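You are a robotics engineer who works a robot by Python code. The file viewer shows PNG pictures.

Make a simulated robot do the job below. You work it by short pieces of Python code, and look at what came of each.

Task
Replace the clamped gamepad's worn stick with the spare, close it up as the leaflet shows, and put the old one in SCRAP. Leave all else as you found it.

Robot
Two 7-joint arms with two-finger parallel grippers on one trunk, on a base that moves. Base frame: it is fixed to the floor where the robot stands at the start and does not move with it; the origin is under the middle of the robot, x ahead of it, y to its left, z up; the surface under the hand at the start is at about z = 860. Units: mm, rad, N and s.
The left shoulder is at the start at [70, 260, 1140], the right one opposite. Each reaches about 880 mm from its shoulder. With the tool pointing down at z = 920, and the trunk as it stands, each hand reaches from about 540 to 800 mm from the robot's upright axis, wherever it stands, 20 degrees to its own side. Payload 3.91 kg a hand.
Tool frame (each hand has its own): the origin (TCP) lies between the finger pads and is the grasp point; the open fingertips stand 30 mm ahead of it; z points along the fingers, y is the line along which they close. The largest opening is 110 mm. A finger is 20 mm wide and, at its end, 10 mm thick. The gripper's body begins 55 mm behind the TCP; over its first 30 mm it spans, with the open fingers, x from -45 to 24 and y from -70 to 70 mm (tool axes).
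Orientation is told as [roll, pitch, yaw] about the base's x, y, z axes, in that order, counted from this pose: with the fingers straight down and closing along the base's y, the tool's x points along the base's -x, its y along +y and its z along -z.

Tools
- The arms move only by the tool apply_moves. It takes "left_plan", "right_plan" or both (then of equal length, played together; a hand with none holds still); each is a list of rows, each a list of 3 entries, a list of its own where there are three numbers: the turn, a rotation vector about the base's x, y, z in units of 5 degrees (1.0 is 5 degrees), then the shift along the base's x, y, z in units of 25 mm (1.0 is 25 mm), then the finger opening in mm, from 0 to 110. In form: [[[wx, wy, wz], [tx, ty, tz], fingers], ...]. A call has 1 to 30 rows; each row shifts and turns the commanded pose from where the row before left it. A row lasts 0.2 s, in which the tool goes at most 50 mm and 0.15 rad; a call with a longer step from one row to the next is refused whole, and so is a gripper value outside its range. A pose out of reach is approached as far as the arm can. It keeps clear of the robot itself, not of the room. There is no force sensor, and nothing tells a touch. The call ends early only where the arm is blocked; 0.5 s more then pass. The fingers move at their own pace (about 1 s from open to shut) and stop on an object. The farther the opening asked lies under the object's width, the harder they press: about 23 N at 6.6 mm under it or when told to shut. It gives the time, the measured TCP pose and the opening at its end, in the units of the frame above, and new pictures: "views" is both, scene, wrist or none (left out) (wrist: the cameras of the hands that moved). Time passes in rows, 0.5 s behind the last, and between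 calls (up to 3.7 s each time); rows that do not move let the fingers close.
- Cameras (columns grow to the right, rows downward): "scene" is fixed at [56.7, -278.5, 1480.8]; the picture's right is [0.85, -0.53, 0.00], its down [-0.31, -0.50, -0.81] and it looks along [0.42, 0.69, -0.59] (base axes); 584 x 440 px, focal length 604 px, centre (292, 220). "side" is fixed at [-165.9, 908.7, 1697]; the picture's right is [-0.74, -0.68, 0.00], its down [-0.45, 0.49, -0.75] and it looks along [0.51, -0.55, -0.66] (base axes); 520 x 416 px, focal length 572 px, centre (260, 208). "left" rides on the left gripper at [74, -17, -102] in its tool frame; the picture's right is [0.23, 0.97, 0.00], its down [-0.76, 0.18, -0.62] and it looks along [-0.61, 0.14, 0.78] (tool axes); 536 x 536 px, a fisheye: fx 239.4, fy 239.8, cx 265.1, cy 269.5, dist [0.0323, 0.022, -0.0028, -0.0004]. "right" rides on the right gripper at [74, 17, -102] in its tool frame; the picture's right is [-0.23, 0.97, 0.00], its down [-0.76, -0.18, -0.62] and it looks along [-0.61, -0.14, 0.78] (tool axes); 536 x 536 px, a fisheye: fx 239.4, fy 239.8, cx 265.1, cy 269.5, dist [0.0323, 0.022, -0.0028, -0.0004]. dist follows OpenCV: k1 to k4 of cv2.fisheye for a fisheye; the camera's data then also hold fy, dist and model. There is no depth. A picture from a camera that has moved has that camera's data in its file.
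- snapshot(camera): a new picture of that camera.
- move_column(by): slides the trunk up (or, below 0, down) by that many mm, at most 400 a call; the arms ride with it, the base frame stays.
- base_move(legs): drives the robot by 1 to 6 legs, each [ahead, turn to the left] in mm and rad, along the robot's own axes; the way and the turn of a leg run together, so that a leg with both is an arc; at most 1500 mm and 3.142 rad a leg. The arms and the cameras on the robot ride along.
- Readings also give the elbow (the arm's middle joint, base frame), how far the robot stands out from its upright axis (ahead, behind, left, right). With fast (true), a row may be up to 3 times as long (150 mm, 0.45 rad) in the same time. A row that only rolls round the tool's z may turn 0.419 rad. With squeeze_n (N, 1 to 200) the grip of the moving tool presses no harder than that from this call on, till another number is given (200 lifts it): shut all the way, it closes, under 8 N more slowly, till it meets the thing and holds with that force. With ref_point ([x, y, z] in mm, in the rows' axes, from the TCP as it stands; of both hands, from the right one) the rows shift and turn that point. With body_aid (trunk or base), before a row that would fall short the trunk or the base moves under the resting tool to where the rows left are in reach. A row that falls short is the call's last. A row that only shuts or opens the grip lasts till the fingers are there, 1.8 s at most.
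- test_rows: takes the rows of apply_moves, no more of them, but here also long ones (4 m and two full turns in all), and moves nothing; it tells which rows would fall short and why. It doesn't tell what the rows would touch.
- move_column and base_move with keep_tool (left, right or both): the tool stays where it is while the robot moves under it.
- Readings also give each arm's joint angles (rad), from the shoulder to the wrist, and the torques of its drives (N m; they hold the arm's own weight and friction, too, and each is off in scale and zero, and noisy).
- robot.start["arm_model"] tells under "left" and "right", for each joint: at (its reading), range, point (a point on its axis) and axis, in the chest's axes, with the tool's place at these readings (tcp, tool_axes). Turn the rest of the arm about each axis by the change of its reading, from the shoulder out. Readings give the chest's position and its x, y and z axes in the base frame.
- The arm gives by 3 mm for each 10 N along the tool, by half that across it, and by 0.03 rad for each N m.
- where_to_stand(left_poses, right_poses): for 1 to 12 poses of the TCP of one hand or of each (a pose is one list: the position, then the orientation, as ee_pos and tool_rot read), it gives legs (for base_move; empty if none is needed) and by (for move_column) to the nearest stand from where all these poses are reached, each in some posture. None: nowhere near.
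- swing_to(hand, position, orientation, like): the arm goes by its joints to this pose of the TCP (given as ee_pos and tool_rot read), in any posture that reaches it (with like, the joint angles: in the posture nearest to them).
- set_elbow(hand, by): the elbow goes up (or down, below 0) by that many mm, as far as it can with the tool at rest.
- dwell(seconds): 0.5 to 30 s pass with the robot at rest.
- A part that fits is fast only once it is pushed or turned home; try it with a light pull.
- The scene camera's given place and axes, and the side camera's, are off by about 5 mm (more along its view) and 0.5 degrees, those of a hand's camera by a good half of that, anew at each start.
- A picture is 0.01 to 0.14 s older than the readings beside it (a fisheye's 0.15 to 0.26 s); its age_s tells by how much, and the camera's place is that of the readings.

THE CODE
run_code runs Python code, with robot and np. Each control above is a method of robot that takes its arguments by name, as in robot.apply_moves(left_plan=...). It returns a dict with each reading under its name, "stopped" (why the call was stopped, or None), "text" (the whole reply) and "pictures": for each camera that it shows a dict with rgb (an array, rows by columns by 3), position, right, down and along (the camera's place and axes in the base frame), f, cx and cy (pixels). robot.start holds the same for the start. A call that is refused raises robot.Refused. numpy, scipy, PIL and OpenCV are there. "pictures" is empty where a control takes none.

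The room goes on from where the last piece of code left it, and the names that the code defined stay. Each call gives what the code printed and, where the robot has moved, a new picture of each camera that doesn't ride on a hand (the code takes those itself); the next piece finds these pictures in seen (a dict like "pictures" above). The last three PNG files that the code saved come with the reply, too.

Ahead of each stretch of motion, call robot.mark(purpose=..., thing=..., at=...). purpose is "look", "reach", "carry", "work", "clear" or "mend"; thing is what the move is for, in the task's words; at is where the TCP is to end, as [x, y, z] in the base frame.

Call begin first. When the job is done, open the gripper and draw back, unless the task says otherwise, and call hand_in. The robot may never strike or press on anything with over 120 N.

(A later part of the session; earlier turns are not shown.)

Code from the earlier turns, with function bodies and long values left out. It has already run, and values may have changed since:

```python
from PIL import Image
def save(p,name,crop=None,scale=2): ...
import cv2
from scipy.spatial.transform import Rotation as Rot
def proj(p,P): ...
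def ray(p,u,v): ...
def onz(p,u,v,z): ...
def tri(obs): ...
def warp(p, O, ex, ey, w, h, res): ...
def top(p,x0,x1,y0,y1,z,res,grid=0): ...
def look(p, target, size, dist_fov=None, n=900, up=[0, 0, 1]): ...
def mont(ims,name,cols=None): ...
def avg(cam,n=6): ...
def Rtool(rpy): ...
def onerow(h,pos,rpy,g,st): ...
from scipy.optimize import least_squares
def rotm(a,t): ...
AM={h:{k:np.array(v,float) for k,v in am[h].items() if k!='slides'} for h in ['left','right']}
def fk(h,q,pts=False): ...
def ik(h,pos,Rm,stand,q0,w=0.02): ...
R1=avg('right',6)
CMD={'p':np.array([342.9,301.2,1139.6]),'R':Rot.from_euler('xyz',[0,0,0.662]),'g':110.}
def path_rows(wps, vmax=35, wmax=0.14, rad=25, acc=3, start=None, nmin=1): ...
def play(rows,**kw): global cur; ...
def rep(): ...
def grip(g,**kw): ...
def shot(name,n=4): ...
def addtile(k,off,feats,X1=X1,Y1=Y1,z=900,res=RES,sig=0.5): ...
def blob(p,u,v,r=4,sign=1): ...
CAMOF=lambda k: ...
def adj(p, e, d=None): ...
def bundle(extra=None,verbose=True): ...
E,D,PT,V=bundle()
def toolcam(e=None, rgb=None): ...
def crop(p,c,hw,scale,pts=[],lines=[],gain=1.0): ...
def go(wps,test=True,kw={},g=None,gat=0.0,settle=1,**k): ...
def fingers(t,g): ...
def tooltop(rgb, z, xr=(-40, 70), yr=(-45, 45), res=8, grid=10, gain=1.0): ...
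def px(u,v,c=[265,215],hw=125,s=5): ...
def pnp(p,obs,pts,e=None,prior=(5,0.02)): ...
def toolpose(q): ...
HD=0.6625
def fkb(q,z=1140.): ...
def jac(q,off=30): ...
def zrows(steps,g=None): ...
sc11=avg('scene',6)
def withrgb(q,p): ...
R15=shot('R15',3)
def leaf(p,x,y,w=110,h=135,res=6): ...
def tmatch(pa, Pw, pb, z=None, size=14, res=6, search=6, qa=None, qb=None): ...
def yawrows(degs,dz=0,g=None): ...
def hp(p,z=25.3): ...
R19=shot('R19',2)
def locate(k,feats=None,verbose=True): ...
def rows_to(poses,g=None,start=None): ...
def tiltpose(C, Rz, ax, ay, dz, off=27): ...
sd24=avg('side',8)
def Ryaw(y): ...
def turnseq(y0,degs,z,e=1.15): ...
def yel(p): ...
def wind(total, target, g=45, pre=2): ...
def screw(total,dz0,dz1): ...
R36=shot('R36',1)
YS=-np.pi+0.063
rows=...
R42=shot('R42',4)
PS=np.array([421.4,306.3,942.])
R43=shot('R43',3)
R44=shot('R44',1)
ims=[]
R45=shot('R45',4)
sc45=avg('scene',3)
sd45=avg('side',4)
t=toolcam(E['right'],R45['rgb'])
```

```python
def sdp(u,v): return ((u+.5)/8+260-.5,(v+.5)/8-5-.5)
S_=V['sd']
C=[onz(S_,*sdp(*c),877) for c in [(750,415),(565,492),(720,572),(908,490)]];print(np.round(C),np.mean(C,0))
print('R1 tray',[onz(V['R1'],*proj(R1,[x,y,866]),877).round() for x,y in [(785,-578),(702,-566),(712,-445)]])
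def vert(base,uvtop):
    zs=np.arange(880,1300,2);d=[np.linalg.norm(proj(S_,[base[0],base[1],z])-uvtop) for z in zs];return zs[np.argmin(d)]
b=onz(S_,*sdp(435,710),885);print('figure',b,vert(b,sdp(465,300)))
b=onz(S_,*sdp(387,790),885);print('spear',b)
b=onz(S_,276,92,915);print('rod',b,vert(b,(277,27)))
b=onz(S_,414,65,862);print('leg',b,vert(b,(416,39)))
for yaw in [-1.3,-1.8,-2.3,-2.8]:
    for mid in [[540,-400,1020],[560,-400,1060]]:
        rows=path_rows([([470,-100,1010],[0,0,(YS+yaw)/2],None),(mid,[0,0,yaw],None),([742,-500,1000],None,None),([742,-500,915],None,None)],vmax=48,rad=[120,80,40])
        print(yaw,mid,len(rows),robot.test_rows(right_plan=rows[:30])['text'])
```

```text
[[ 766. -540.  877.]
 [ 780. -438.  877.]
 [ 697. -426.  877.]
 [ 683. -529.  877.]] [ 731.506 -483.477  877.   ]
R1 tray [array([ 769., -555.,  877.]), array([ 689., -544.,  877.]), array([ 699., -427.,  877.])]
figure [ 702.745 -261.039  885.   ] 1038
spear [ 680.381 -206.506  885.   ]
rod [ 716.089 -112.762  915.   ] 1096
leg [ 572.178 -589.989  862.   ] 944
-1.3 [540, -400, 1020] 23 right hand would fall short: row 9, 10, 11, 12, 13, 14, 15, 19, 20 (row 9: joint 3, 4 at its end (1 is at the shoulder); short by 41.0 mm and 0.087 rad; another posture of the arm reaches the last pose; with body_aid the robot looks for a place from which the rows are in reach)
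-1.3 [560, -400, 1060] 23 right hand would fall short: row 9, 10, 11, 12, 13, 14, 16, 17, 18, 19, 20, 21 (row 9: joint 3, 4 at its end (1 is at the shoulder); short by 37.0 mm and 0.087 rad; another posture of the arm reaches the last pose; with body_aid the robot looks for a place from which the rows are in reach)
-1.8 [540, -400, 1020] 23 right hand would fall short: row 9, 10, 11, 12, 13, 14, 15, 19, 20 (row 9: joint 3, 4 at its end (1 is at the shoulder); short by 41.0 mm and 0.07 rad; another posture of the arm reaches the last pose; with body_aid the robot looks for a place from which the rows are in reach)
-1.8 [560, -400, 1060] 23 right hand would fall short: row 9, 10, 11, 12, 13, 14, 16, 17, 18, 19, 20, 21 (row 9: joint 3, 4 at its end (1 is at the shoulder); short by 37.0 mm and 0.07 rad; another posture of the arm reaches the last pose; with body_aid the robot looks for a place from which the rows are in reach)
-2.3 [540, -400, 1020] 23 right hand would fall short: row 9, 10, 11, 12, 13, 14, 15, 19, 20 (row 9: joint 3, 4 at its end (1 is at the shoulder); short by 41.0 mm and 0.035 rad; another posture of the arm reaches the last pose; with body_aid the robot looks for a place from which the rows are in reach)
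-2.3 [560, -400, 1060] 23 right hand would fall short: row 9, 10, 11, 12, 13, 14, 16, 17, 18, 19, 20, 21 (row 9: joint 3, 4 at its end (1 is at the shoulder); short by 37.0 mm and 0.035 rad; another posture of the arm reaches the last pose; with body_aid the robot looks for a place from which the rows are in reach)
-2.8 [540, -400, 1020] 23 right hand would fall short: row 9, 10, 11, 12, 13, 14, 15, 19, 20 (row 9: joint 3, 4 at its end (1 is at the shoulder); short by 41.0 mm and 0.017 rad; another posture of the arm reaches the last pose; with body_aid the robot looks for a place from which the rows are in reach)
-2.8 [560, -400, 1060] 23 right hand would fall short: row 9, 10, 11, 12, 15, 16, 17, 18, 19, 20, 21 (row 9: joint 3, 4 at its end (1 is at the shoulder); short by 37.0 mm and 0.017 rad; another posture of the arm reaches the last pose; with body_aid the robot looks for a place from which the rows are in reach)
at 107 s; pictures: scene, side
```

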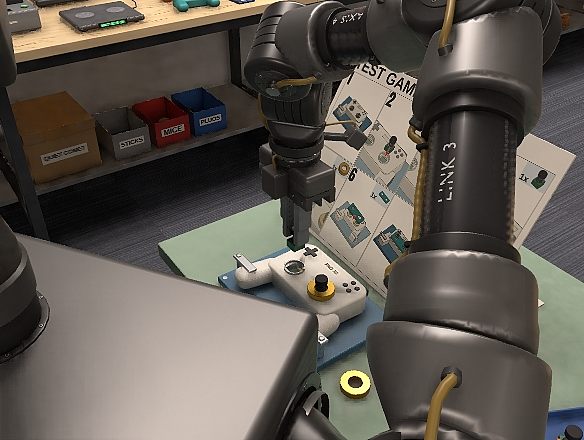

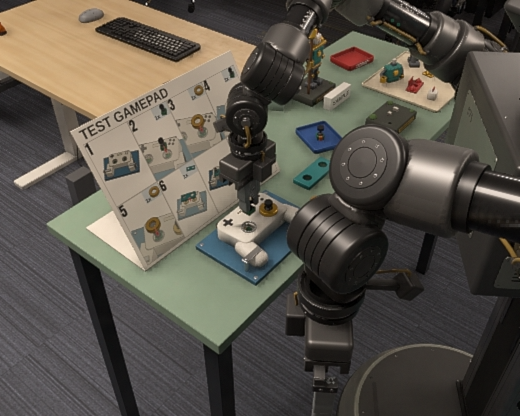

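```python
rng=np.random.default_rng(0)
rg=AM['right']['range']
sol=[]
for i in range(25):
    q0=rg[:,0]+rng.random(7)*(rg[:,1]-rg[:,0])
    q,e,m=ik('right',[725,-480,915],Rtool([0,0,-2.3]),(0,0,HD,1141),q0,w=0.01)
    if e<0.05: sol.append((q,m.min(),rotm([0,0,1],HD)@fk('right',q,True)[2][3]+[0,0,1141]))
for q,m,el in sorted(sol,key=lambda s:s[0][0]): print(q.round(2),round(m,2),el.round())
for zt in [1040,1120]:
  for yaw in [-2.0,-2.8]:
    for tilt in [0,0.15,0.3]:
        d=np.array([0.85,-0.52,0]);ax=np.cross([0,0,-1],d)
        rpy=(Rot.from_rotvec(ax*tilt)*Ryaw(yaw)).as_euler('xyz')
        rows=path_rows([([570,-40,zt],[0,0,(YS+yaw)/2],None),([585,-330,zt],[0,0,yaw],None),([725,-480,zt-40],rpy,None),([725,-480,915],None,None)],vmax=48,rad=[120,80,40])
        print(zt,yaw,tilt,len(rows),robot.test_rows(right_plan=rows[:30])['text'][:260])
```

```text
[-0.97  2.22 -1.23  1.06  0.96  0.69 -0.75] 0.18 [ 550. -305. 1248.]
[-0.91  2.22 -1.18  1.11  0.82  0.74 -0.85] 0.25 [ 545. -309. 1259.]
[-0.6   2.17 -0.92  1.21  0.04  0.84 -1.37] 0.4 [ 514. -345. 1289.]
[-0.39  1.84 -0.15  0.93 -1.25  0.53 -2.27] 0.21 [ 492. -411. 1218.]
[-0.39  1.99 -0.55  1.11 -0.79  0.74 -1.93] 0.57 [ 492. -392. 1261.]
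[-0.38  1.86 -0.22  0.96 -1.2   0.57 -2.23] 0.27 [ 491. -409. 1225.]
[-0.37  1.89 -0.3   1.   -1.12  0.61 -2.17] 0.34 [ 491. -407. 1233.]
[-0.37  1.92 -0.39  1.04 -1.02  0.66 -2.09] 0.44 [ 491. -403. 1242.]
[ 2.05  0.93  1.83  0.98  1.17  0.59 -0.6 ] 0.3 [ 557. -302. 1228.]
[ 2.06  0.92  1.83  0.99  1.15  0.6  -0.61] 0.32 [ 557. -302. 1230.]
[ 2.21  0.92  1.94  1.09  0.88  0.72 -0.81] 0.59 [ 547. -307. 1255.]
[ 2.25  0.92  1.97  1.11  0.8   0.74 -0.86] 0.6 [ 544. -310. 1261.]
[ 2.54  0.97  2.21  1.21  0.07  0.84 -1.35] 0.35 [ 515. -343. 1289.]
1040 -2.0 0 22 right hand would fall short: row 12, 13, 14, 15, 16, 17, 18, 19 (row 12: joint 3, 5 at its end (1 is at the shoulder); short by 40.0 mm and 0.07 rad; another posture of the arm reaches the last pose; with body_aid the robot looks for a place from which the row
1040 -2.0 0.15 22 right hand would fall short: row 12, 13, 14, 15, 16, 17, 18, 19 (row 12: joint 3, 5 at its end (1 is at the shoulder); short by 40.0 mm and 0.07 rad; another posture of the arm reaches the last pose; with body_aid the robot looks for a place from which the row
1040 -2.0 0.3 22 right hand would fall short: row 12, 13, 14, 15, 16, 17, 18, 19 (row 12: joint 3, 5 at its end (1 is at the shoulder); short by 40.0 mm and 0.07 rad; another posture of the arm reaches the last pose; with body_aid the robot looks for a place from which the row
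1040 -2.8 0 22 right hand would fall short: row 12, 13, 14, 15, 16, 17, 18, 19 (row 12: joint 3, 5 at its end (1 is at the shoulder); short by 40.0 mm and 0.017 rad; another posture of the arm reaches the last pose; with body_aid the robot looks for a place from which the ro
1040 -2.8 0.15 22 right hand would fall short: row 12, 13, 14, 15, 16, 17, 18, 19 (row 12: joint 3, 5 at its end (1 is at the shoulder); short by 40.0 mm and 0.017 rad; another posture of the arm reaches the last pose; with body_aid the robot looks for a place from which the ro
1040 -2.8 0.3 22 right hand would fall short: row 12, 13, 14, 15, 16, 17, 18, 19 (row 12: joint 3, 5 at its end (1 is at the shoulder); short by 40.0 mm and 0.017 rad; another posture of the arm reaches the last pose; with body_aid the robot looks for a place from which the ro
1120 -2.0 0 24 right hand would fall short: row 12, 13, 14, 15, 16, 17, 18, 19, 20 (row 12: joint 3, 5 at its end (1 is at the shoulder); short by 49.0 mm and 0.087 rad; another posture of the arm reaches the last pose; with body_aid the robot looks for a place from which th
1120 -2.0 0.15 24 right hand would fall short: row 12, 13, 14, 15, 16, 17, 18, 19, 20 (row 12: joint 3, 5 at its end (1 is at the shoulder); short by 49.0 mm and 0.087 rad; another posture of the arm reaches the last pose; with body_aid the robot looks for a place from which th
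1120 -2.0 0.3 24 right hand would fall short: row 12, 13, 14, 15, 16, 17, 18, 19, 20 (row 12: joint 3, 5 at its end (1 is at the shoulder); short by 49.0 mm and 0.087 rad; another posture of the arm reaches the last pose; with body_aid the robot looks for a place from which th
1120 -2.8 0 24 right hand would fall short: row 12, 13, 14, 15, 16, 17, 18, 19, 20 (row 12: joint 3, 5 at its end (1 is at the shoulder); short by 49.0 mm and 0.017 rad; another posture of the arm reaches the last pose; with body_aid the robot looks for a place from which th
1120 -2.8 0.15 24 right hand would fall short: row 12, 13, 14, 15, 16, 17, 18, 19, 20 (row 12: joint 3, 5 at its end (1 is at the shoulder); short by 49.0 mm and 0.017 rad; another posture of the arm reaches the last pose; with body_aid the robot looks for a place from which th
1120 -2.8 0.3 24 right hand would fall short: row 12, 13, 14, 15, 16, 17, 18, 19, 20 (row 12: joint 3, 5 at its end (1 is at the shoulder); short by 49.0 mm and 0.017 rad; another posture of the arm reaches the last pose; with body_aid the robot looks for a place from which th
at 107 s; pictures: scene, side
```

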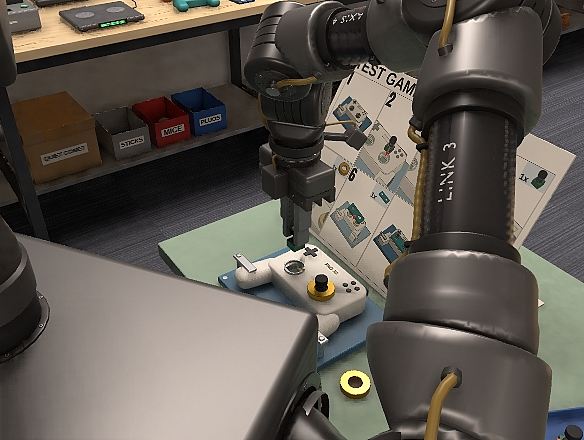

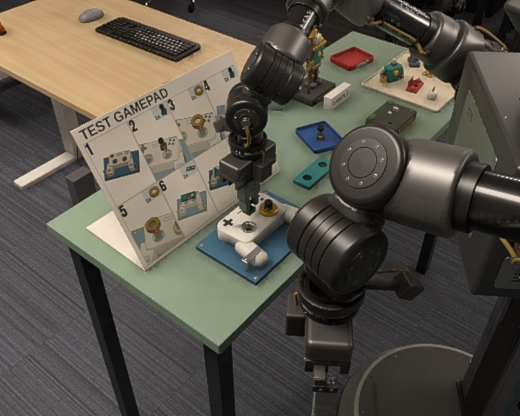

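```python
def mintilt(pos,stand,q0,marg=0.1):
    x,y,hd,z=stand;Rc=rotm([0,0,1],hd);pc=Rc.T@(np.array(pos,float)-[x,y,z])
    def f(q):
        p,R=fk('right',q);return np.r_[(p-pc)/2,R[:2,2]*5,0.01*(q-q0)]
    s=least_squares(f,np.clip(q0,rg[:,0]+marg+1e-3,rg[:,1]-marg-1e-3),bounds=(rg[:,0]+marg,rg[:,1]-marg))
    p,R,pts=fk('right',s.x,True);zax=Rc@R[:,2]
    return s.x,np.linalg.norm(p-pc),zax,Rc@pts[3]+[x,y,z],Rc@R
q0=np.array([2.1,1.0,-2.3,1.6,-1.1,0.2,-1.0])
for stand in [(0,0,HD,1141),(0,0,HD,1240),(0,0,HD,1340),(0,0,0.45,1141),(0,0,0.25,1141),(0,0,0.25,1240),(60,20,0.2,1141),(100,0,0.1,1141),(100,0,0.3,1141)]:
    q,e,zax,el,_=mintilt([715,-470,912],stand,q0);print(stand,q.round(2),round(e,1),zax.round(2),el.round())
```

```text
(0, 0, 0.6625, 1141) [-0.27  1.95 -0.51  1.16 -0.95  0.63 -1.  ] 0.0 [ 0.  0. -1.] [ 482. -408. 1255.]
(0, 0, 0.6625, 1240) [ 2.03  1.5  -2.45  0.93 -1.25  0.27 -1.  ] 0.0 [ 0. -0. -1.] [ 488. -426. 1239.]
(0, 0, 0.6625, 1340) [ 1.48  1.37 -2.47  0.9  -0.7   0.53 -1.  ] 0.0 [ 0. -0. -1.] [ 513. -395. 1307.]
(0, 0, 0.45, 1141) [ 2.05  1.11 -2.47  0.88 -1.35  0.45 -1.  ] 0.0 [ 0. -0. -1.] [ 478. -426. 1205.]
(0, 0, 0.25, 1141) [ 1.8   0.7  -2.47  0.55 -1.3   0.72 -1.  ] 0.0 [ 0. -0. -1.] [ 479. -383. 1186.]
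(0, 0, 0.25, 1240) [ 1.63  0.72 -2.47  0.61 -1.03  0.7  -1.  ] 0.0 [ 0. -0. -1.] [ 479. -389. 1233.]
(60, 20, 0.2, 1141) [ 1.99  0.88 -2.44  1.04 -1.23  0.5  -1.  ] 0.0 [ 0. -0. -1.] [ 475. -445. 1224.]
(100, 0, 0.1, 1141) [ 2.    0.82 -2.37  1.24 -1.21  0.42 -1.  ] 0.0 [ 0. -0. -1.] [ 479. -487. 1234.]
(100, 0, 0.3, 1141) [ 2.2   1.18 -2.42  1.4  -1.35  0.26 -1.  ] 0.0 [ 0. -0. -1.] [ 484. -512. 1217.]
at 107 s; pictures: none, as the robot has not moved
```

```python
for dz in [150,200,250]:
  for zt in [1030,1090]:
    for yaw in [-2.2]:
        rows=path_rows([([560,-40,zt-dz],[0,0,(YS+yaw)/2],None),([575,-340,zt-dz],[0,0,yaw],None),([720,-478,min(zt,1010)-dz],None,None),([720,-478,912-dz],None,None)],vmax=48,rad=[120,80,40])
        print(dz,zt,yaw,len(rows),robot.test_rows(right_plan=rows[:30])['text'][:200])
```

```text
150 1030 -2.2 23 right hand would fall short: row 13, 14, 15, 16, 17, 18, 19 (row 13: joint 3, 5 at its end (1 is at the shoulder); short by 4.0 mm and 0.0 rad; another posture of the arm reaches the last pose; with b
150 1090 -2.2 23 right hand would fall short: row 13, 14, 15, 16, 17, 18, 19 (row 13: joint 3, 5 at its end (1 is at the shoulder); short by 46.0 mm and 0.07 rad; another posture of the arm reaches the last pose; with
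200 1030 -2.2 23 every row is in reach
200 1090 -2.2 23 right hand would fall short: row 13, 14, 15, 16, 17, 18 (row 13: joint 3, 5 at its end (1 is at the shoulder); short by 21.0 mm and 0.035 rad; another posture of the arm reaches the last pose; with bo
250 1030 -2.2 23 every row is in reach
250 1090 -2.2 23 every row is in reach
at 107 s; pictures: scene, side
```

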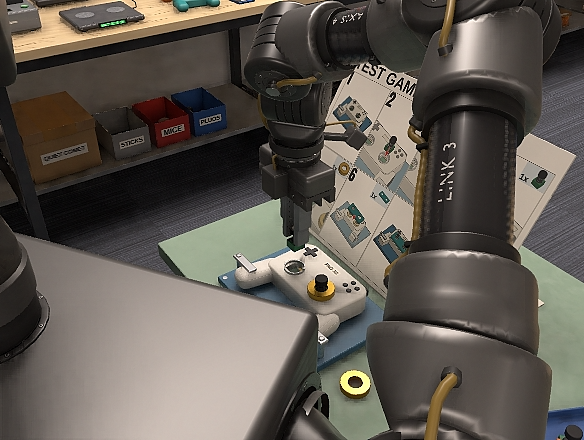

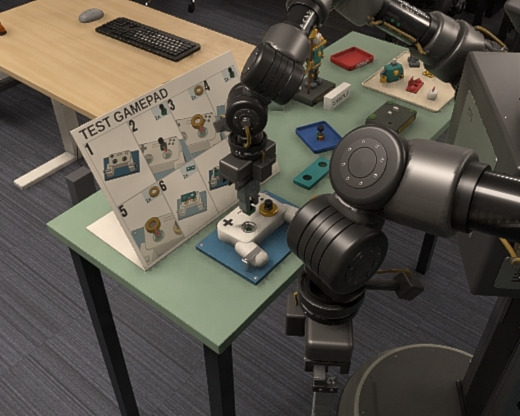

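```python
q15=adj(R15,E['right'])
for uv in [(864/2,982/2),(940/2,948/2)]:
    d=ray(q15,*uv)
    for name,b in [('spear',(680,-206)),('rod',(716,-113))]:
        s=((np.array(b)-q15['position'][:2])@d[:2])/(d[:2]@d[:2]);print(uv,name,(q15['position']+s*d).round())
Image.fromarray(crop(R15,[450,470],40,10,gain=1.3)).save('a.png')
for dz,zt,z2 in [(230,1085,1050),(240,1085,1050),(250,1085,1050)]:
    yaw=-2.2
    rows=path_rows([([555,-40,zt-dz],[0,0,(YS+yaw)/2],None),([570,-350,z2+20-dz],[0,0,yaw],None),([725,-482,1000-dz],None,None),([725,-482,908-dz],None,None)],vmax=45,rad=[120,80,50])
    print(dz,zt,yaw,len(rows),robot.test_rows(right_plan=rows[:30])['text'][:200])
```

```text
(432.0, 491.0) spear [ 680. -206. 1087.]
(432.0, 491.0) rod [ 652. -140. 1081.]
(470.0, 474.0) spear [ 753. -163. 1078.]
(470.0, 474.0) rod [ 721. -110. 1074.]
230 1085 -2.2 24 right hand would fall short: row 14, 15, 16, 17, 18 (row 14: joint 3, 5 at its end (1 is at the shoulder); short by 9.0 mm and 0.017 rad; another posture of the arm reaches the last pose; with body_ai
240 1085 -2.2 25 every row is in reach
250 1085 -2.2 25 every row is in reach
at 107 s; pictures: scene, side, a.png
```

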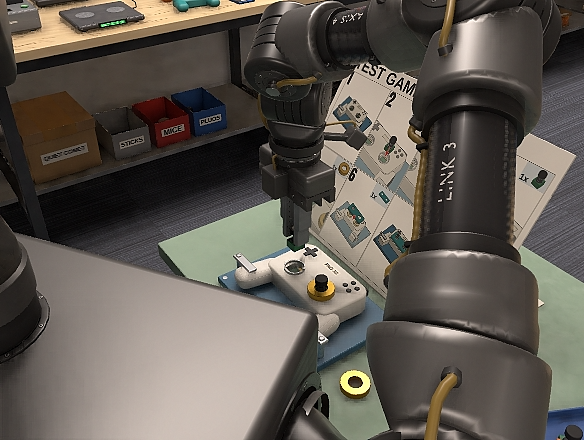

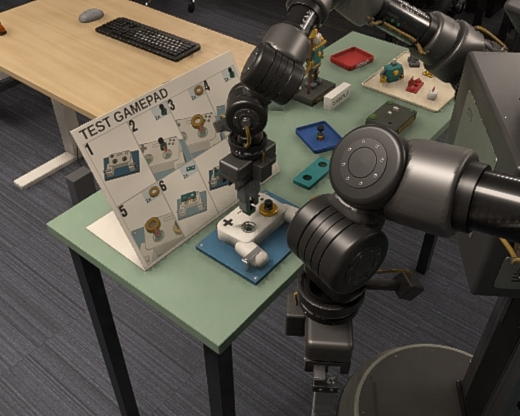

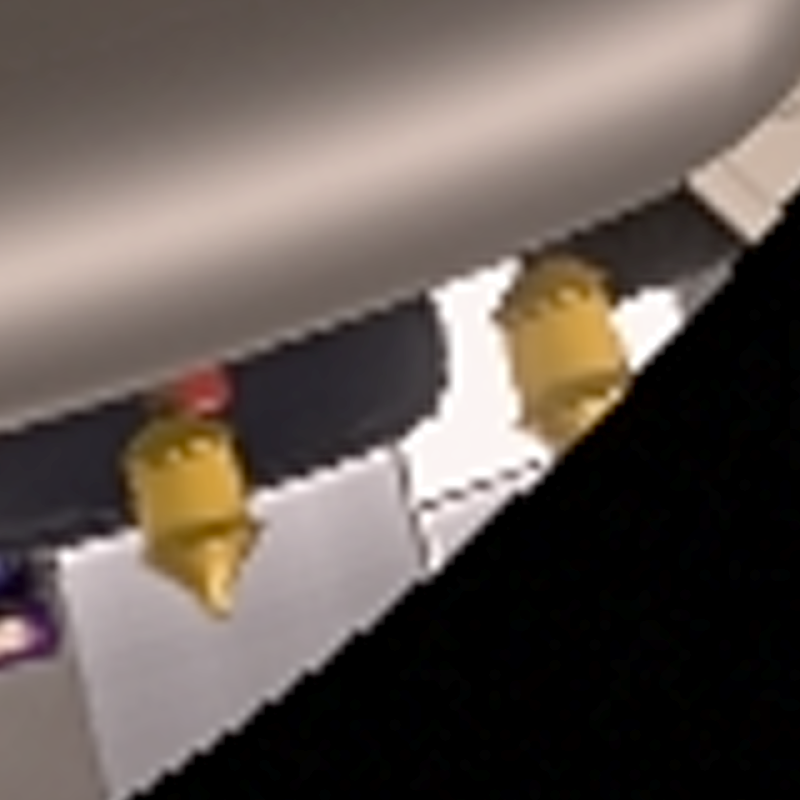

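```python
cur=robot.move_column(by=240,keep_tool='right');print(cur['stopped']);rep()
rows=path_rows([([550,-40,1065],[0,0,(YS-2.2)/2],None),([565,-350,1055],[0,0,-2.2],None),([725,-482,995],None,None),([725,-482,950],None,None)],vmax=45,rad=[120,80,30])+zrows([0])
t=robot.test_rows(right_plan=rows);print(len(rows),t['text'])
if 'every row' in t['text']:
    play(rows)
    R46=shot('R46',3);save(R46,'r.png')
```

```text
None
t 110.6 cmd [421.4 306.3 990. ] [ 0.     0.    -3.079] 0.0 | meas [421.9, 305.2, 990.6] [0.0, 0.002, -3.077] 16.4 d [ 0.5 -1.1  0.6]
   q [1.689, -0.126, -2.321, 1.429, -0.824, 0.216, 0.62] tau [24.99, 2.54, 6.57, -2.89, -0.14, -0.08, -0.12] chest [1.4, -0.7, 1379.7]
24 every row is in reach
t 115.8 cmd [ 725. -482.  950.] [ 0.   0.  -2.2] 0.0 | meas [722.8, -481.8, 951.3] [0.002, 0.001, -2.204] 16.4 d [-2.2  0.2  1.3]
   q [1.112, 1.332, -1.967, 0.681, -0.874, 0.538, -2.276] tau [9.75, 14.49, 4.15, -4.54, -0.26, -0.04, -0.15] chest [-0.4, 0.2, 1382.4]
at 116 s; pictures: scene, side, r.png
```

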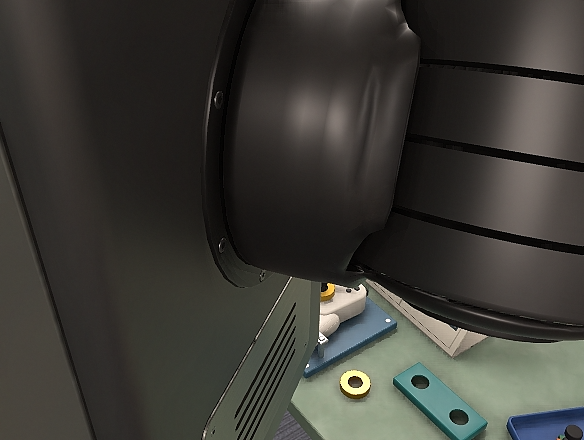

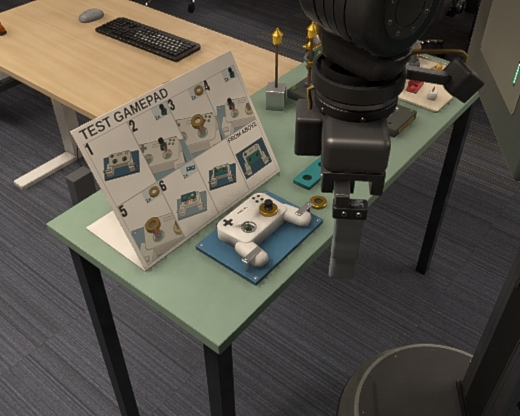

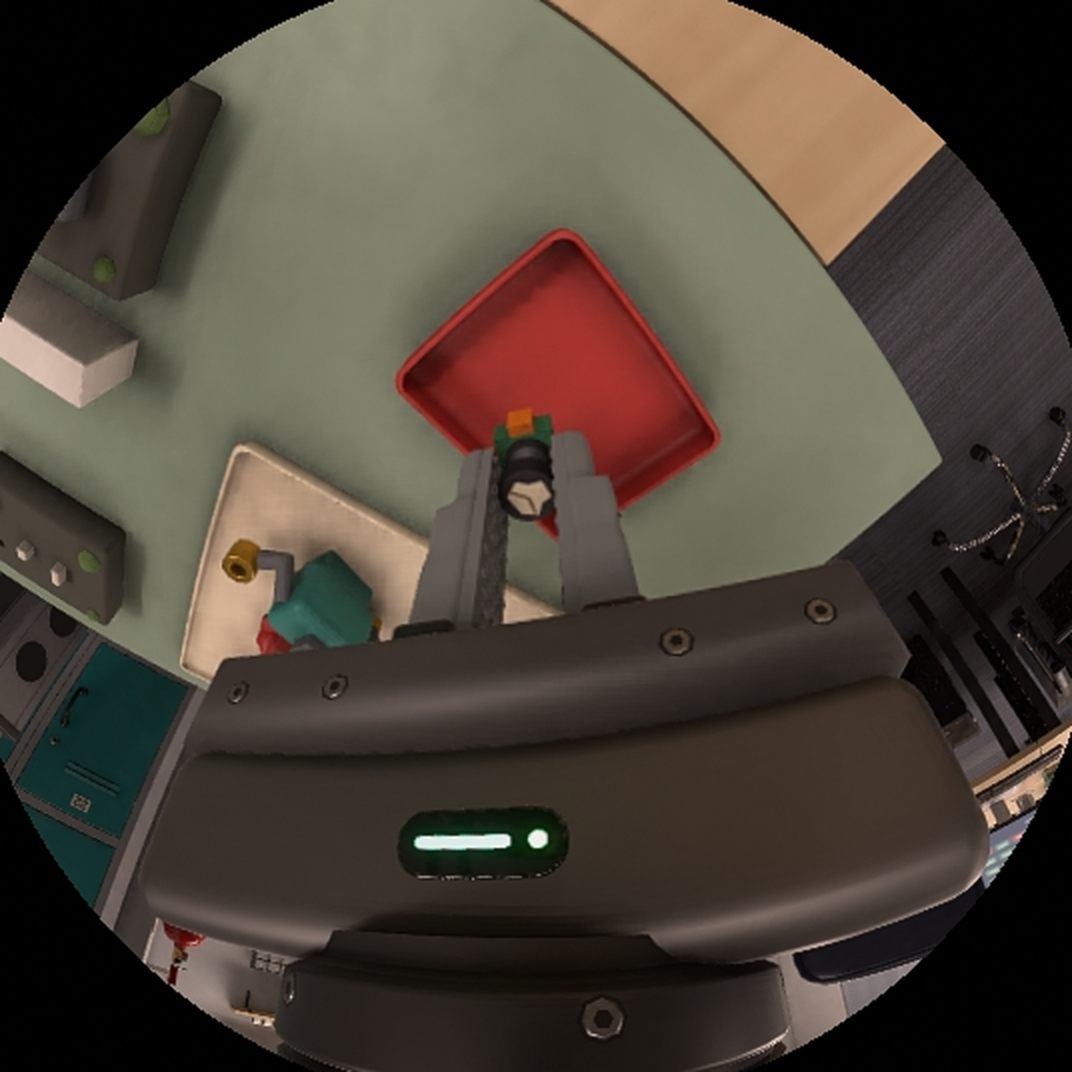

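```python
q46=adj(R46,E['right'])
print([onz(q46,u/2,v/2,877).round() for u,v in [(562,229),(722,438),(396,383)]])
vs={'R1':V['R1'],'R2':V['R2'],'L1':V['L1'],'R19':adj(R19,E['right']),'R36':adj(R36,E['right']),'sd':withrgb(V['sd'],sd24),'sc':withrgb(V['sc'],sc11 if False else sc45)}
P0=np.array([547,-90,885.])
ims=[];cs={}
for k,p in vs.items():
    c=proj(p,P0);cs[k]=c;im=crop(p,c,20,10,gain=1.3);cv2.putText(im,k,(5,20),0,0.6,(255,255,0),1);ims.append(im)
mont(ims,'a.png',4);print(cs)
```

```text
[array([ 783., -446.,  877.]), array([ 769., -550.,  877.]), array([ 700., -434.,  877.])]
{'R1': array([210.955, 227.121]), 'R2': array([ 42.355, 195.674]), 'L1': array([ 12.213, 212.13 ]), 'R19': array([ 23.169, 324.248]), 'R36': array([ -7.916, 291.594]), 'sd': array([319.86 , 128.979]), 'sc': array([573.732, 434.736])}
at 116 s; pictures: a.png
```

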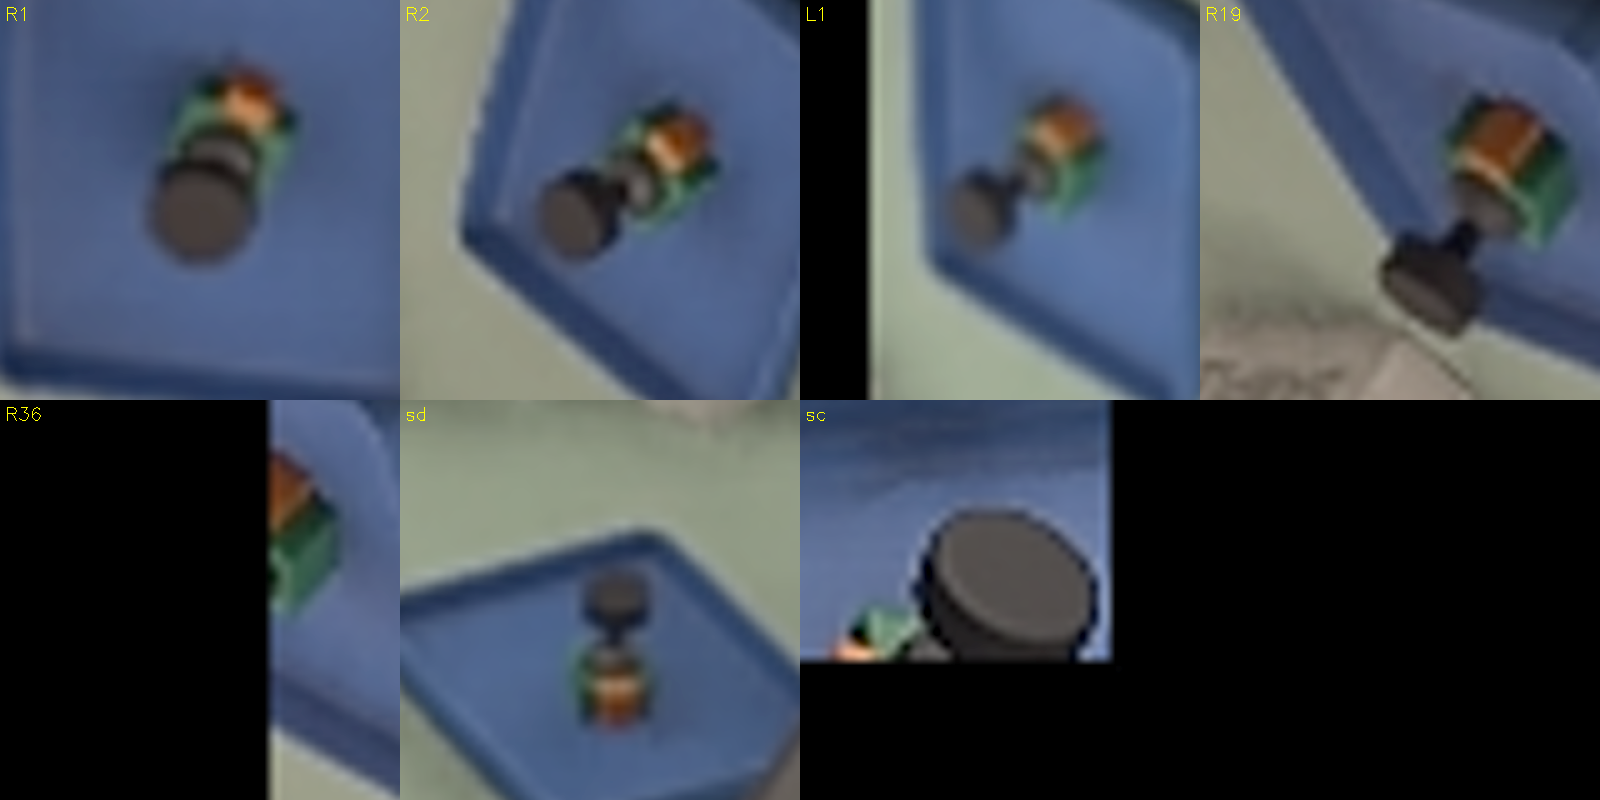

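```python
def cp(k,u,v,i):
    c=cs[k];u-=400*(i%4);v-=400*(i//4);return (int(c[0]-20)+(u+.5)/10-.5,int(c[1]-20)+(v+.5)/10-.5)
cap=[(vs['R1'],*cp('R1',199,216,0)),(vs['R2'],*cp('R2',570,221,1)),(vs['L1'],*cp('L1',977,214,2)),(vs['R19'],*cp('R19',1424,299,3)),(vs['sd'],*cp('sd',616,592,5)),(vs['sc'],*cp('sc',1012,577,6))]
key=[(vs['R1'],*cp('R1',250,108,0)),(vs['R2'],*cp('R2',668,152,1)),(vs['L1'],*cp('L1',1055,143,2)),(vs['R19'],*cp('R19',1487,170,3)),(vs['sd'],*cp('sd',616,688,5))]
A,ra=tri(cap);K,rk=tri(key);print(A,ra);print(K,rk);print('key dir',np.degrees(np.arctan2(*(K-A)[1::-1])))
mont([top(V['R1'],520,570,-110,-60,K[2],10,10),top(V['R2'],520,570,-110,-60,K[2],10,10)],'a.png')
```

```text
[547.579 -89.316 892.658] [array([1.1, 1.3]), array([1.5, 1. ]), array([-0.2,  1.1]), array([-3.9, -5.3]), array([-0.4, -0.3]), array([ 1.7, -1.3])]
[540.116 -81.648 871.714] [array([1. , 1.7]), array([1.1, 1.3]), array([-0.2,  0.9]), array([-3.5, -5.1]), array([-0.6, -0.6])]
key dir 134.22277363112372
at 116 s; pictures: a.png
```

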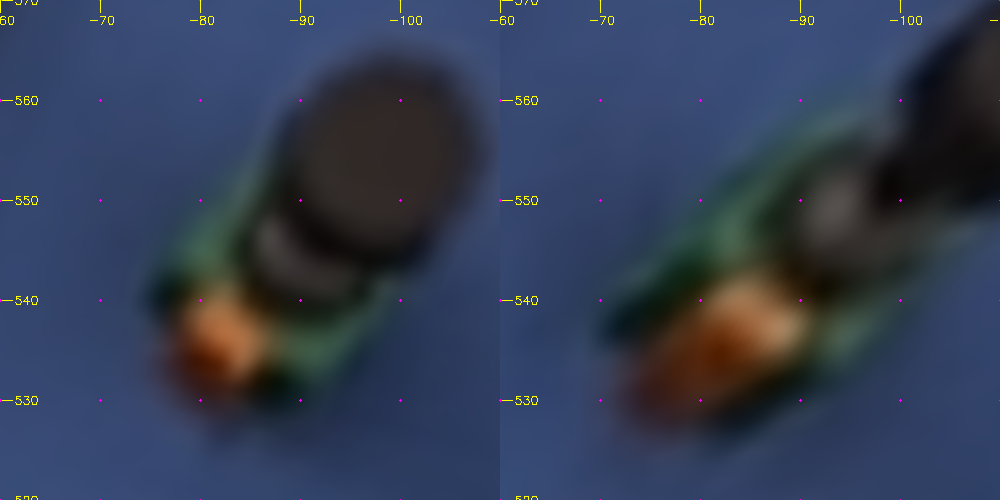

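```python
cap.pop(3);key.pop(3);A,ra=tri(cap);K,rk=tri(key);print(A,ra,K,rk,np.degrees(np.arctan2(*(K-A)[1::-1])))
zs=A[2]+15-0.7
rows=path_rows([([729,-486,zs+6],None,None)],vmax=16,acc=2)+zrows([-3.3,-1.9,-0.8,0,0])
print(robot.test_rows(right_plan=rows)['text'])
play(rows)
R47=shot('R47',1)
robot.mark(purpose='clear',thing="worn stick",at=[729,-486,990])
grip(36)
R48=shot('R48',2)
ims=[]
for p in [R46,R47,R48]:
    t=toolcam(E['right'],p['rgb']);ims.append(crop(t,[265,230],45,6,gain=1.4))
mont(ims,'a.png')
```

```text
[545.246 -89.88  892.682] [array([0.4, 0.3]), array([ 1.2, -0.1]), array([-0.7,  0.2]), array([ 0.4, -0. ]), array([ 0.8, -0. ])] [538.188 -83.008 870.513] [array([0. , 0.6]), array([1. , 0.1]), array([-0.4, -0.1]), array([ 0.3, -0.1])] 135.76400476153802
every row is in reach
t 117.6 cmd [ 729. -486.  907.] [ 0.   0.  -2.2] 0.0 | meas [729.7, -488.6, 909.8] [0.002, 0.001, -2.206] 16.4 d [ 0.7 -2.6  2.8]
   q [0.908, 1.176, -2.016, 0.419, -0.688, 0.75, -2.168] tau [8.27, 15.84, 2.55, -5.81, -0.06, -0.1, -0.16] chest [-0.6, 0.9, 1381.1]
t 118.5 cmd [ 729. -486.  907.] [ 0.   0.  -2.2] 36 | meas [729.1, -486.7, 908.4] [0.005, 0.001, -2.195] 36.4 d [ 0.1 -0.7  1.4]
   q [0.904, 1.176, -2.014, 0.424, -0.682, 0.745, -2.173] tau [11.12, 18.36, 2.33, -5.88, -0.18, -0.04, -0.2] chest [-0.2, 0.6, 1381.1]
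at 119 s; pictures: scene, side, a.png
```

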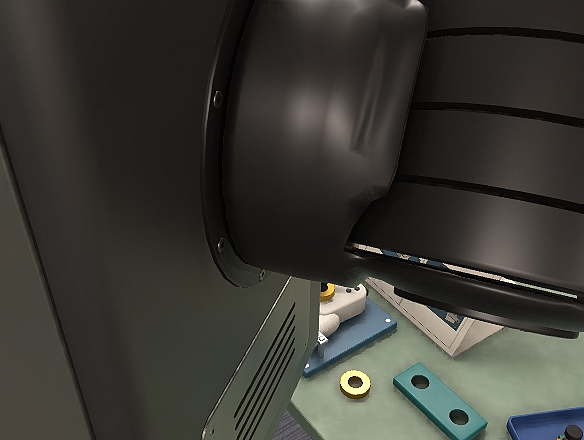

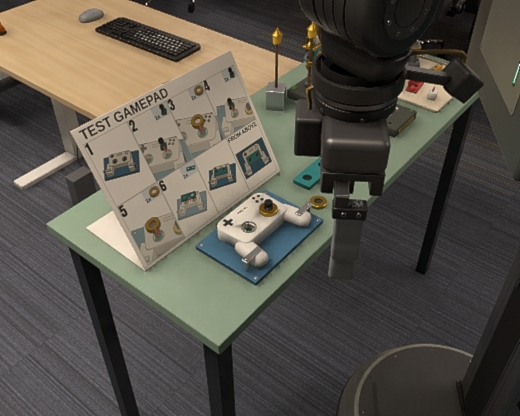

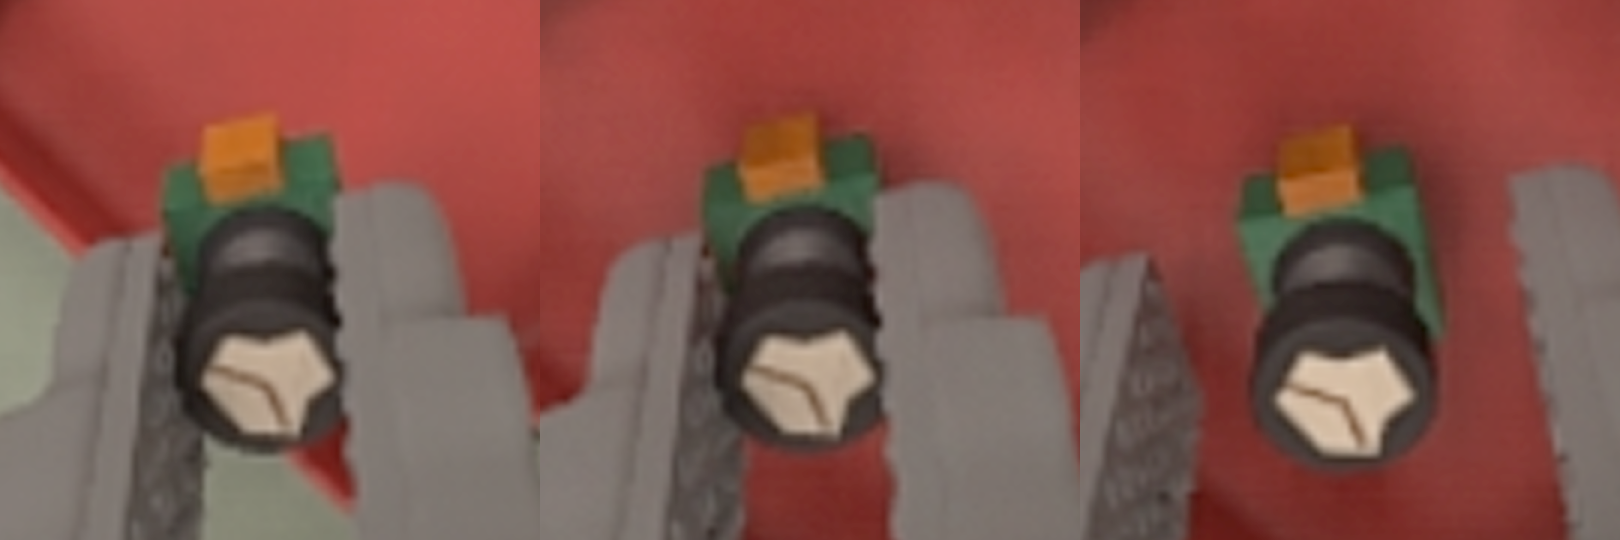

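```python
YP=np.radians(136-180)
robot.mark(purpose='reach',thing="spare stick",at=[545.5,-89.5,909])
rows=path_rows([([729,-486,995],None,None),([565,-350,1058],[0,0,-1.9],None),([545.5,-89.5,1062],[0,0,YP],None),([545.5,-89.5,940],None,None)],vmax=45,rad=[35,80,55])+zrows([0,0])
t=robot.test_rows(right_plan=rows);print(len(rows),t['text'])
if 'every row' in t['text']:
    play(rows)
    R49=shot('R49',4);save(R49,'r.png')
    mont([tooltop(R49['rgb'],z,(-25,25),(-25,25),res=12,grid=5,gain=1.4) for z in [43.5,65.5]],'a.png')
```

```text
21 every row is in reach
t 123.0 cmd [545.5 -89.5 940. ] [ 0.     0.    -0.768] 36.0 | meas [545.4, -92.9, 941.0] [0.0, -0.004, -0.769] 36.4 d [-0.1 -3.4  1. ]
   q [1.311, 1.087, -1.923, 1.993, -1.075, -0.344, -2.438] tau [14.99, 5.65, 7.7, 0.78, -0.06, -0.04, -0.22] chest [1.2, 0.1, 1383.0]
at 123 s; pictures: scene, side, r.png, a.png
```

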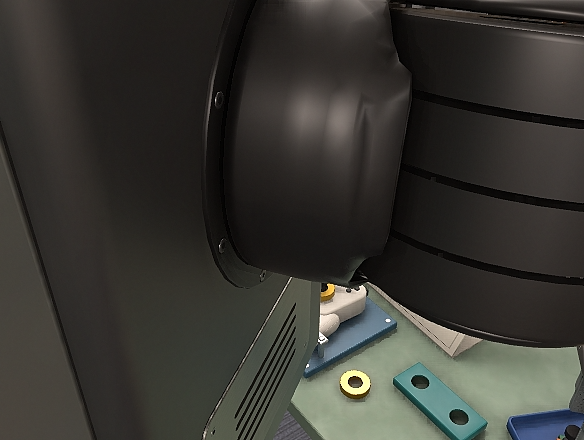

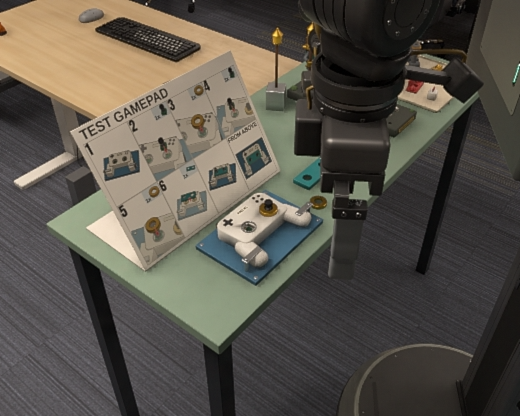

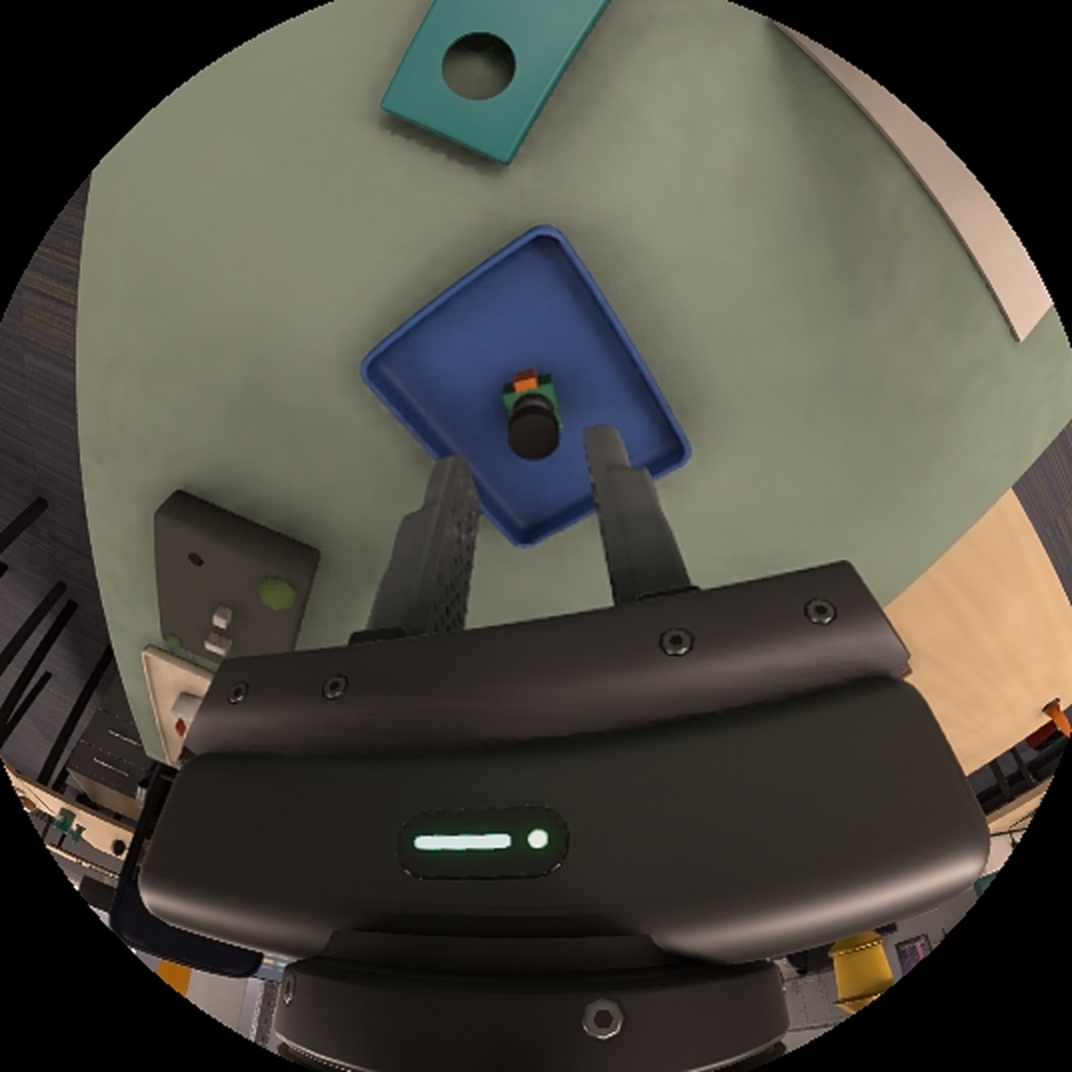

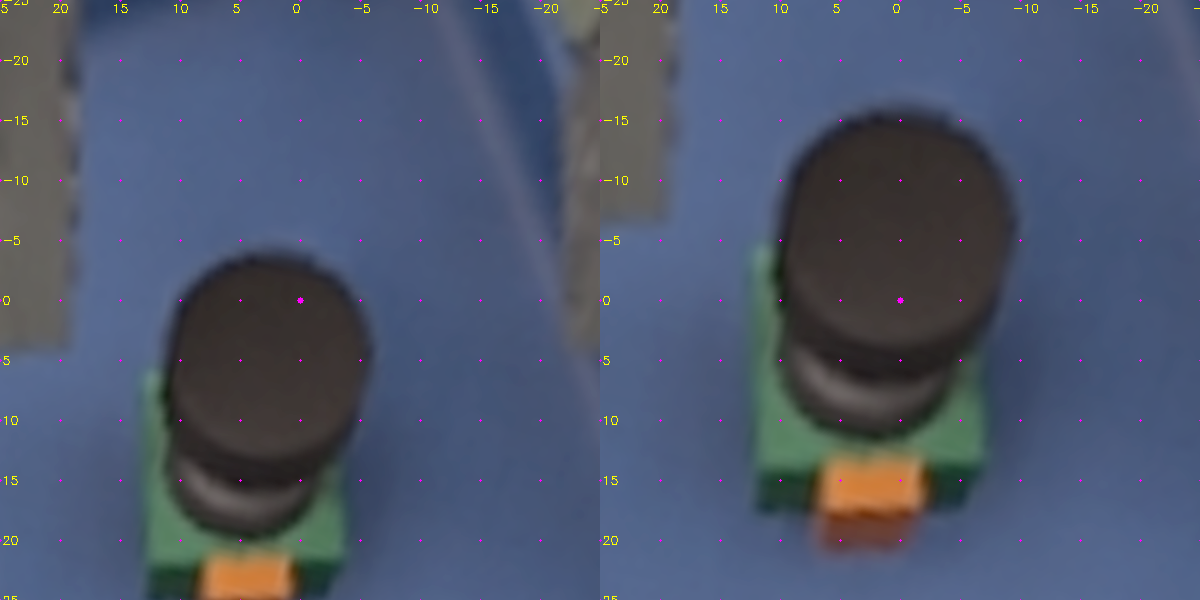

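```python
def toolshift(dx,dy):
    y=CMD['R'].as_euler('xyz')[2];return np.array([-np.cos(y)*dx-np.sin(y)*dy,-np.sin(y)*dx+np.cos(y)*dy,0])
P=CMD['p']+toolshift(2.9,2.4);P[2]=908.7
rows=path_rows([(P+[0,0,12],None,None),(P,None,None)],vmax=11,acc=2,rad=5)+zrows([0,0])
for r_ in rows: r_[2]=30.
play(rows)
R50=shot('R50',4)
mont([tooltop(p['rgb'],z,(-15,25),(-20,20),res=14,grid=5,gain=1.5) for z in [13,35] for p in [R42,R45,R50]],'a.png',3)
```

```text
t 124.3 cmd [545.1 -85.8 908.7] [ 0.     0.    -0.768] 30.0 | meas [544.4, -87.2, 909.1] [-0.002, -0.004, -0.769] 30.1 d [-0.7 -1.4  0.4]
   q [1.236, 1.042, -1.93, 1.908, -0.998, -0.363, -2.491] tau [15.59, 6.66, 7.29, 1.04, -0.14, -0.04, -0.2] chest [1.2, 0.4, 1383.0]
at 124 s; pictures: scene, side, a.png
```

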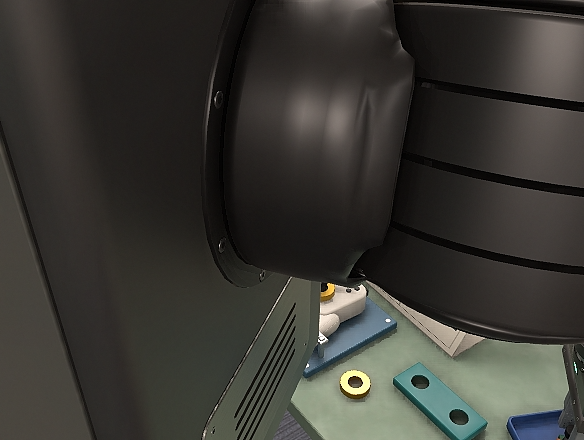

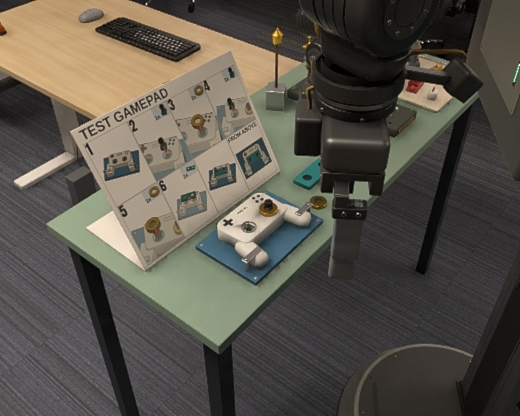

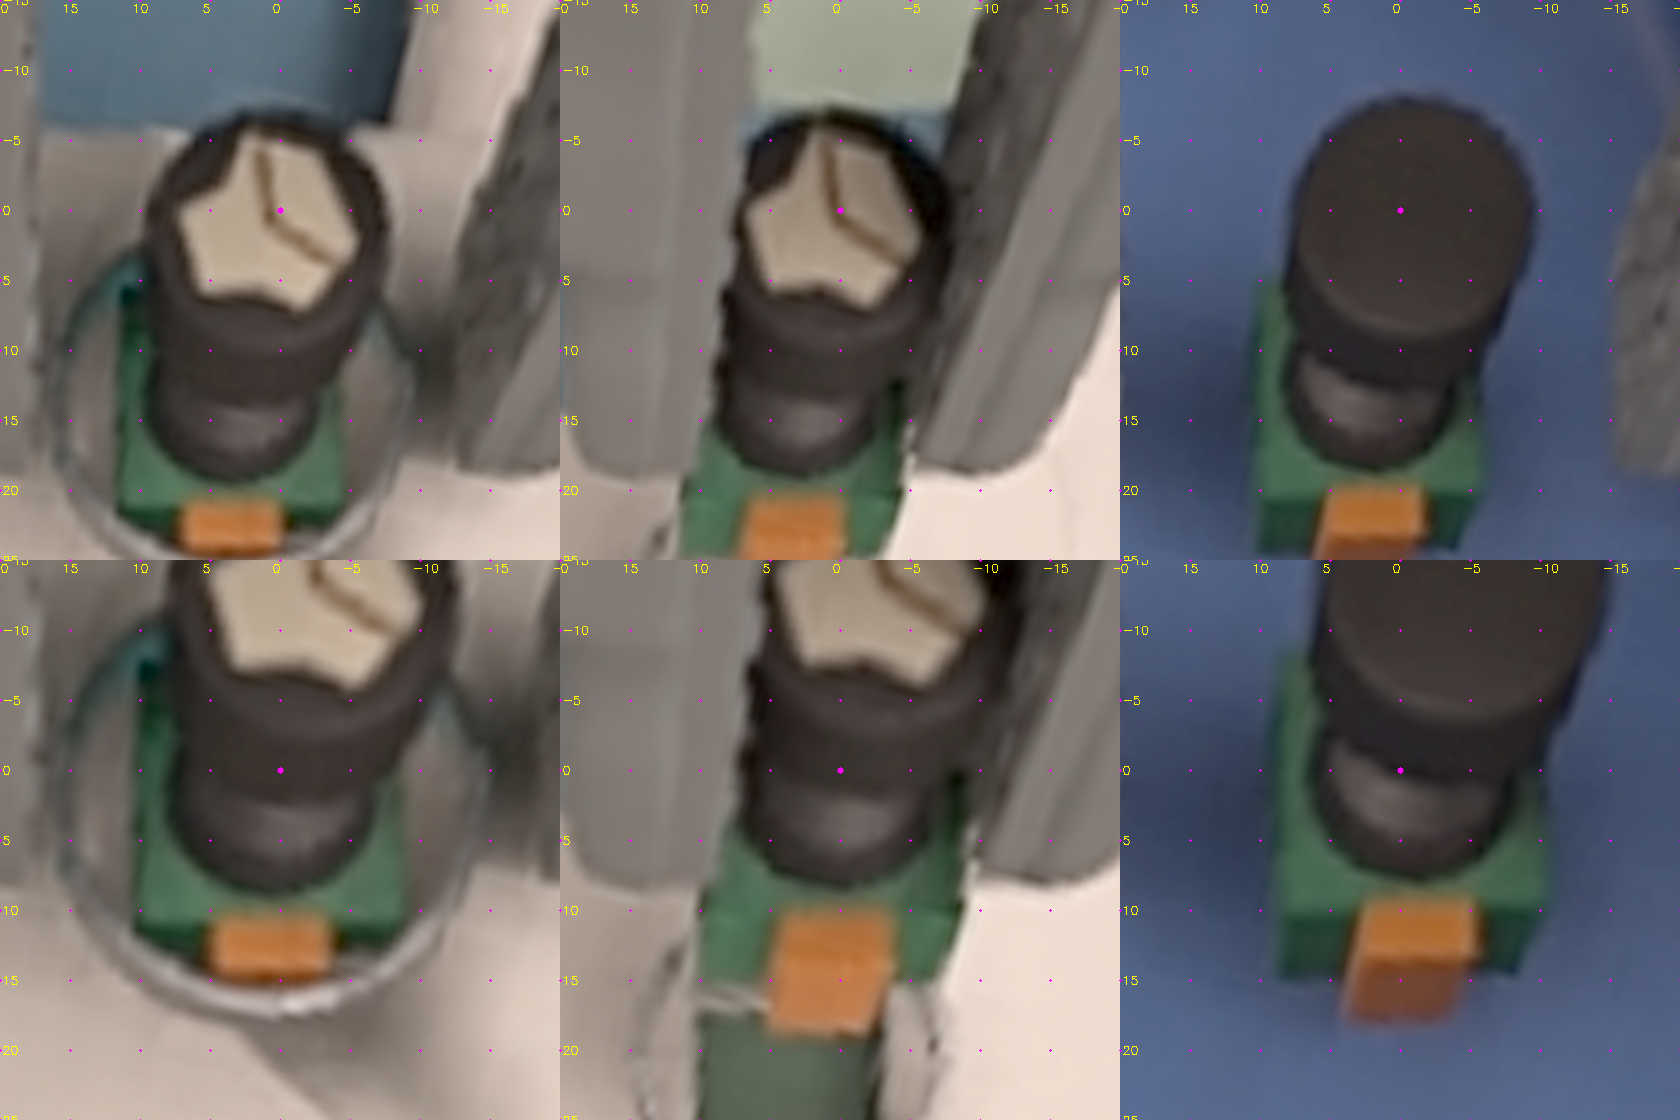

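```python
P=CMD['p']+toolshift(-0.5,-0.9)
play(rows_to([(P,CMD['R'])],g=30)+[[[0,0,0],[0,0,0],0.]])
R51=shot('R51',2)
robot.mark(purpose='carry',thing="spare stick to the socket",at=[421.4,306.3,942])
play(zrows([3,8,14,18,18,13,6,0]))
R52=shot('R52',4)
mont([tooltop(p['rgb'],35,(-25,22),(-16,16),res=16,grid=5,gain=1.5) for p in [R46,R51,R52]],'a.png',3)
```

```text
t 125.0 cmd [544.8 -86.8 908.7] [ 0.     0.    -0.768] 0.0 | meas [544.3, -88.3, 908.4] [-0.002, -0.004, -0.769] 16.5 d [-0.5 -1.5 -0.3]
   q [1.234, 1.045, -1.93, 1.911, -0.997, -0.365, -2.491] tau [15.26, 6.75, 7.03, 0.49, -0.21, 0.09, -0.19] chest [1.2, 0.5, 1383.0]
t 126.8 cmd [544.8 -86.8 988.7] [ 0.     0.    -0.768] 0.0 | meas [545.2, -87.5, 988.5] [-0.002, -0.004, -0.769] 16.5 d [ 0.4 -0.7 -0.2]
   q [1.401, 1.115, -1.866, 2.093, -1.215, -0.284, -2.342] tau [15.57, 3.79, 7.78, 0.03, -0.32, 0.11, -0.2] chest [1.2, 0.5, 1383.0]
at 127 s; pictures: scene, side, a.png
```

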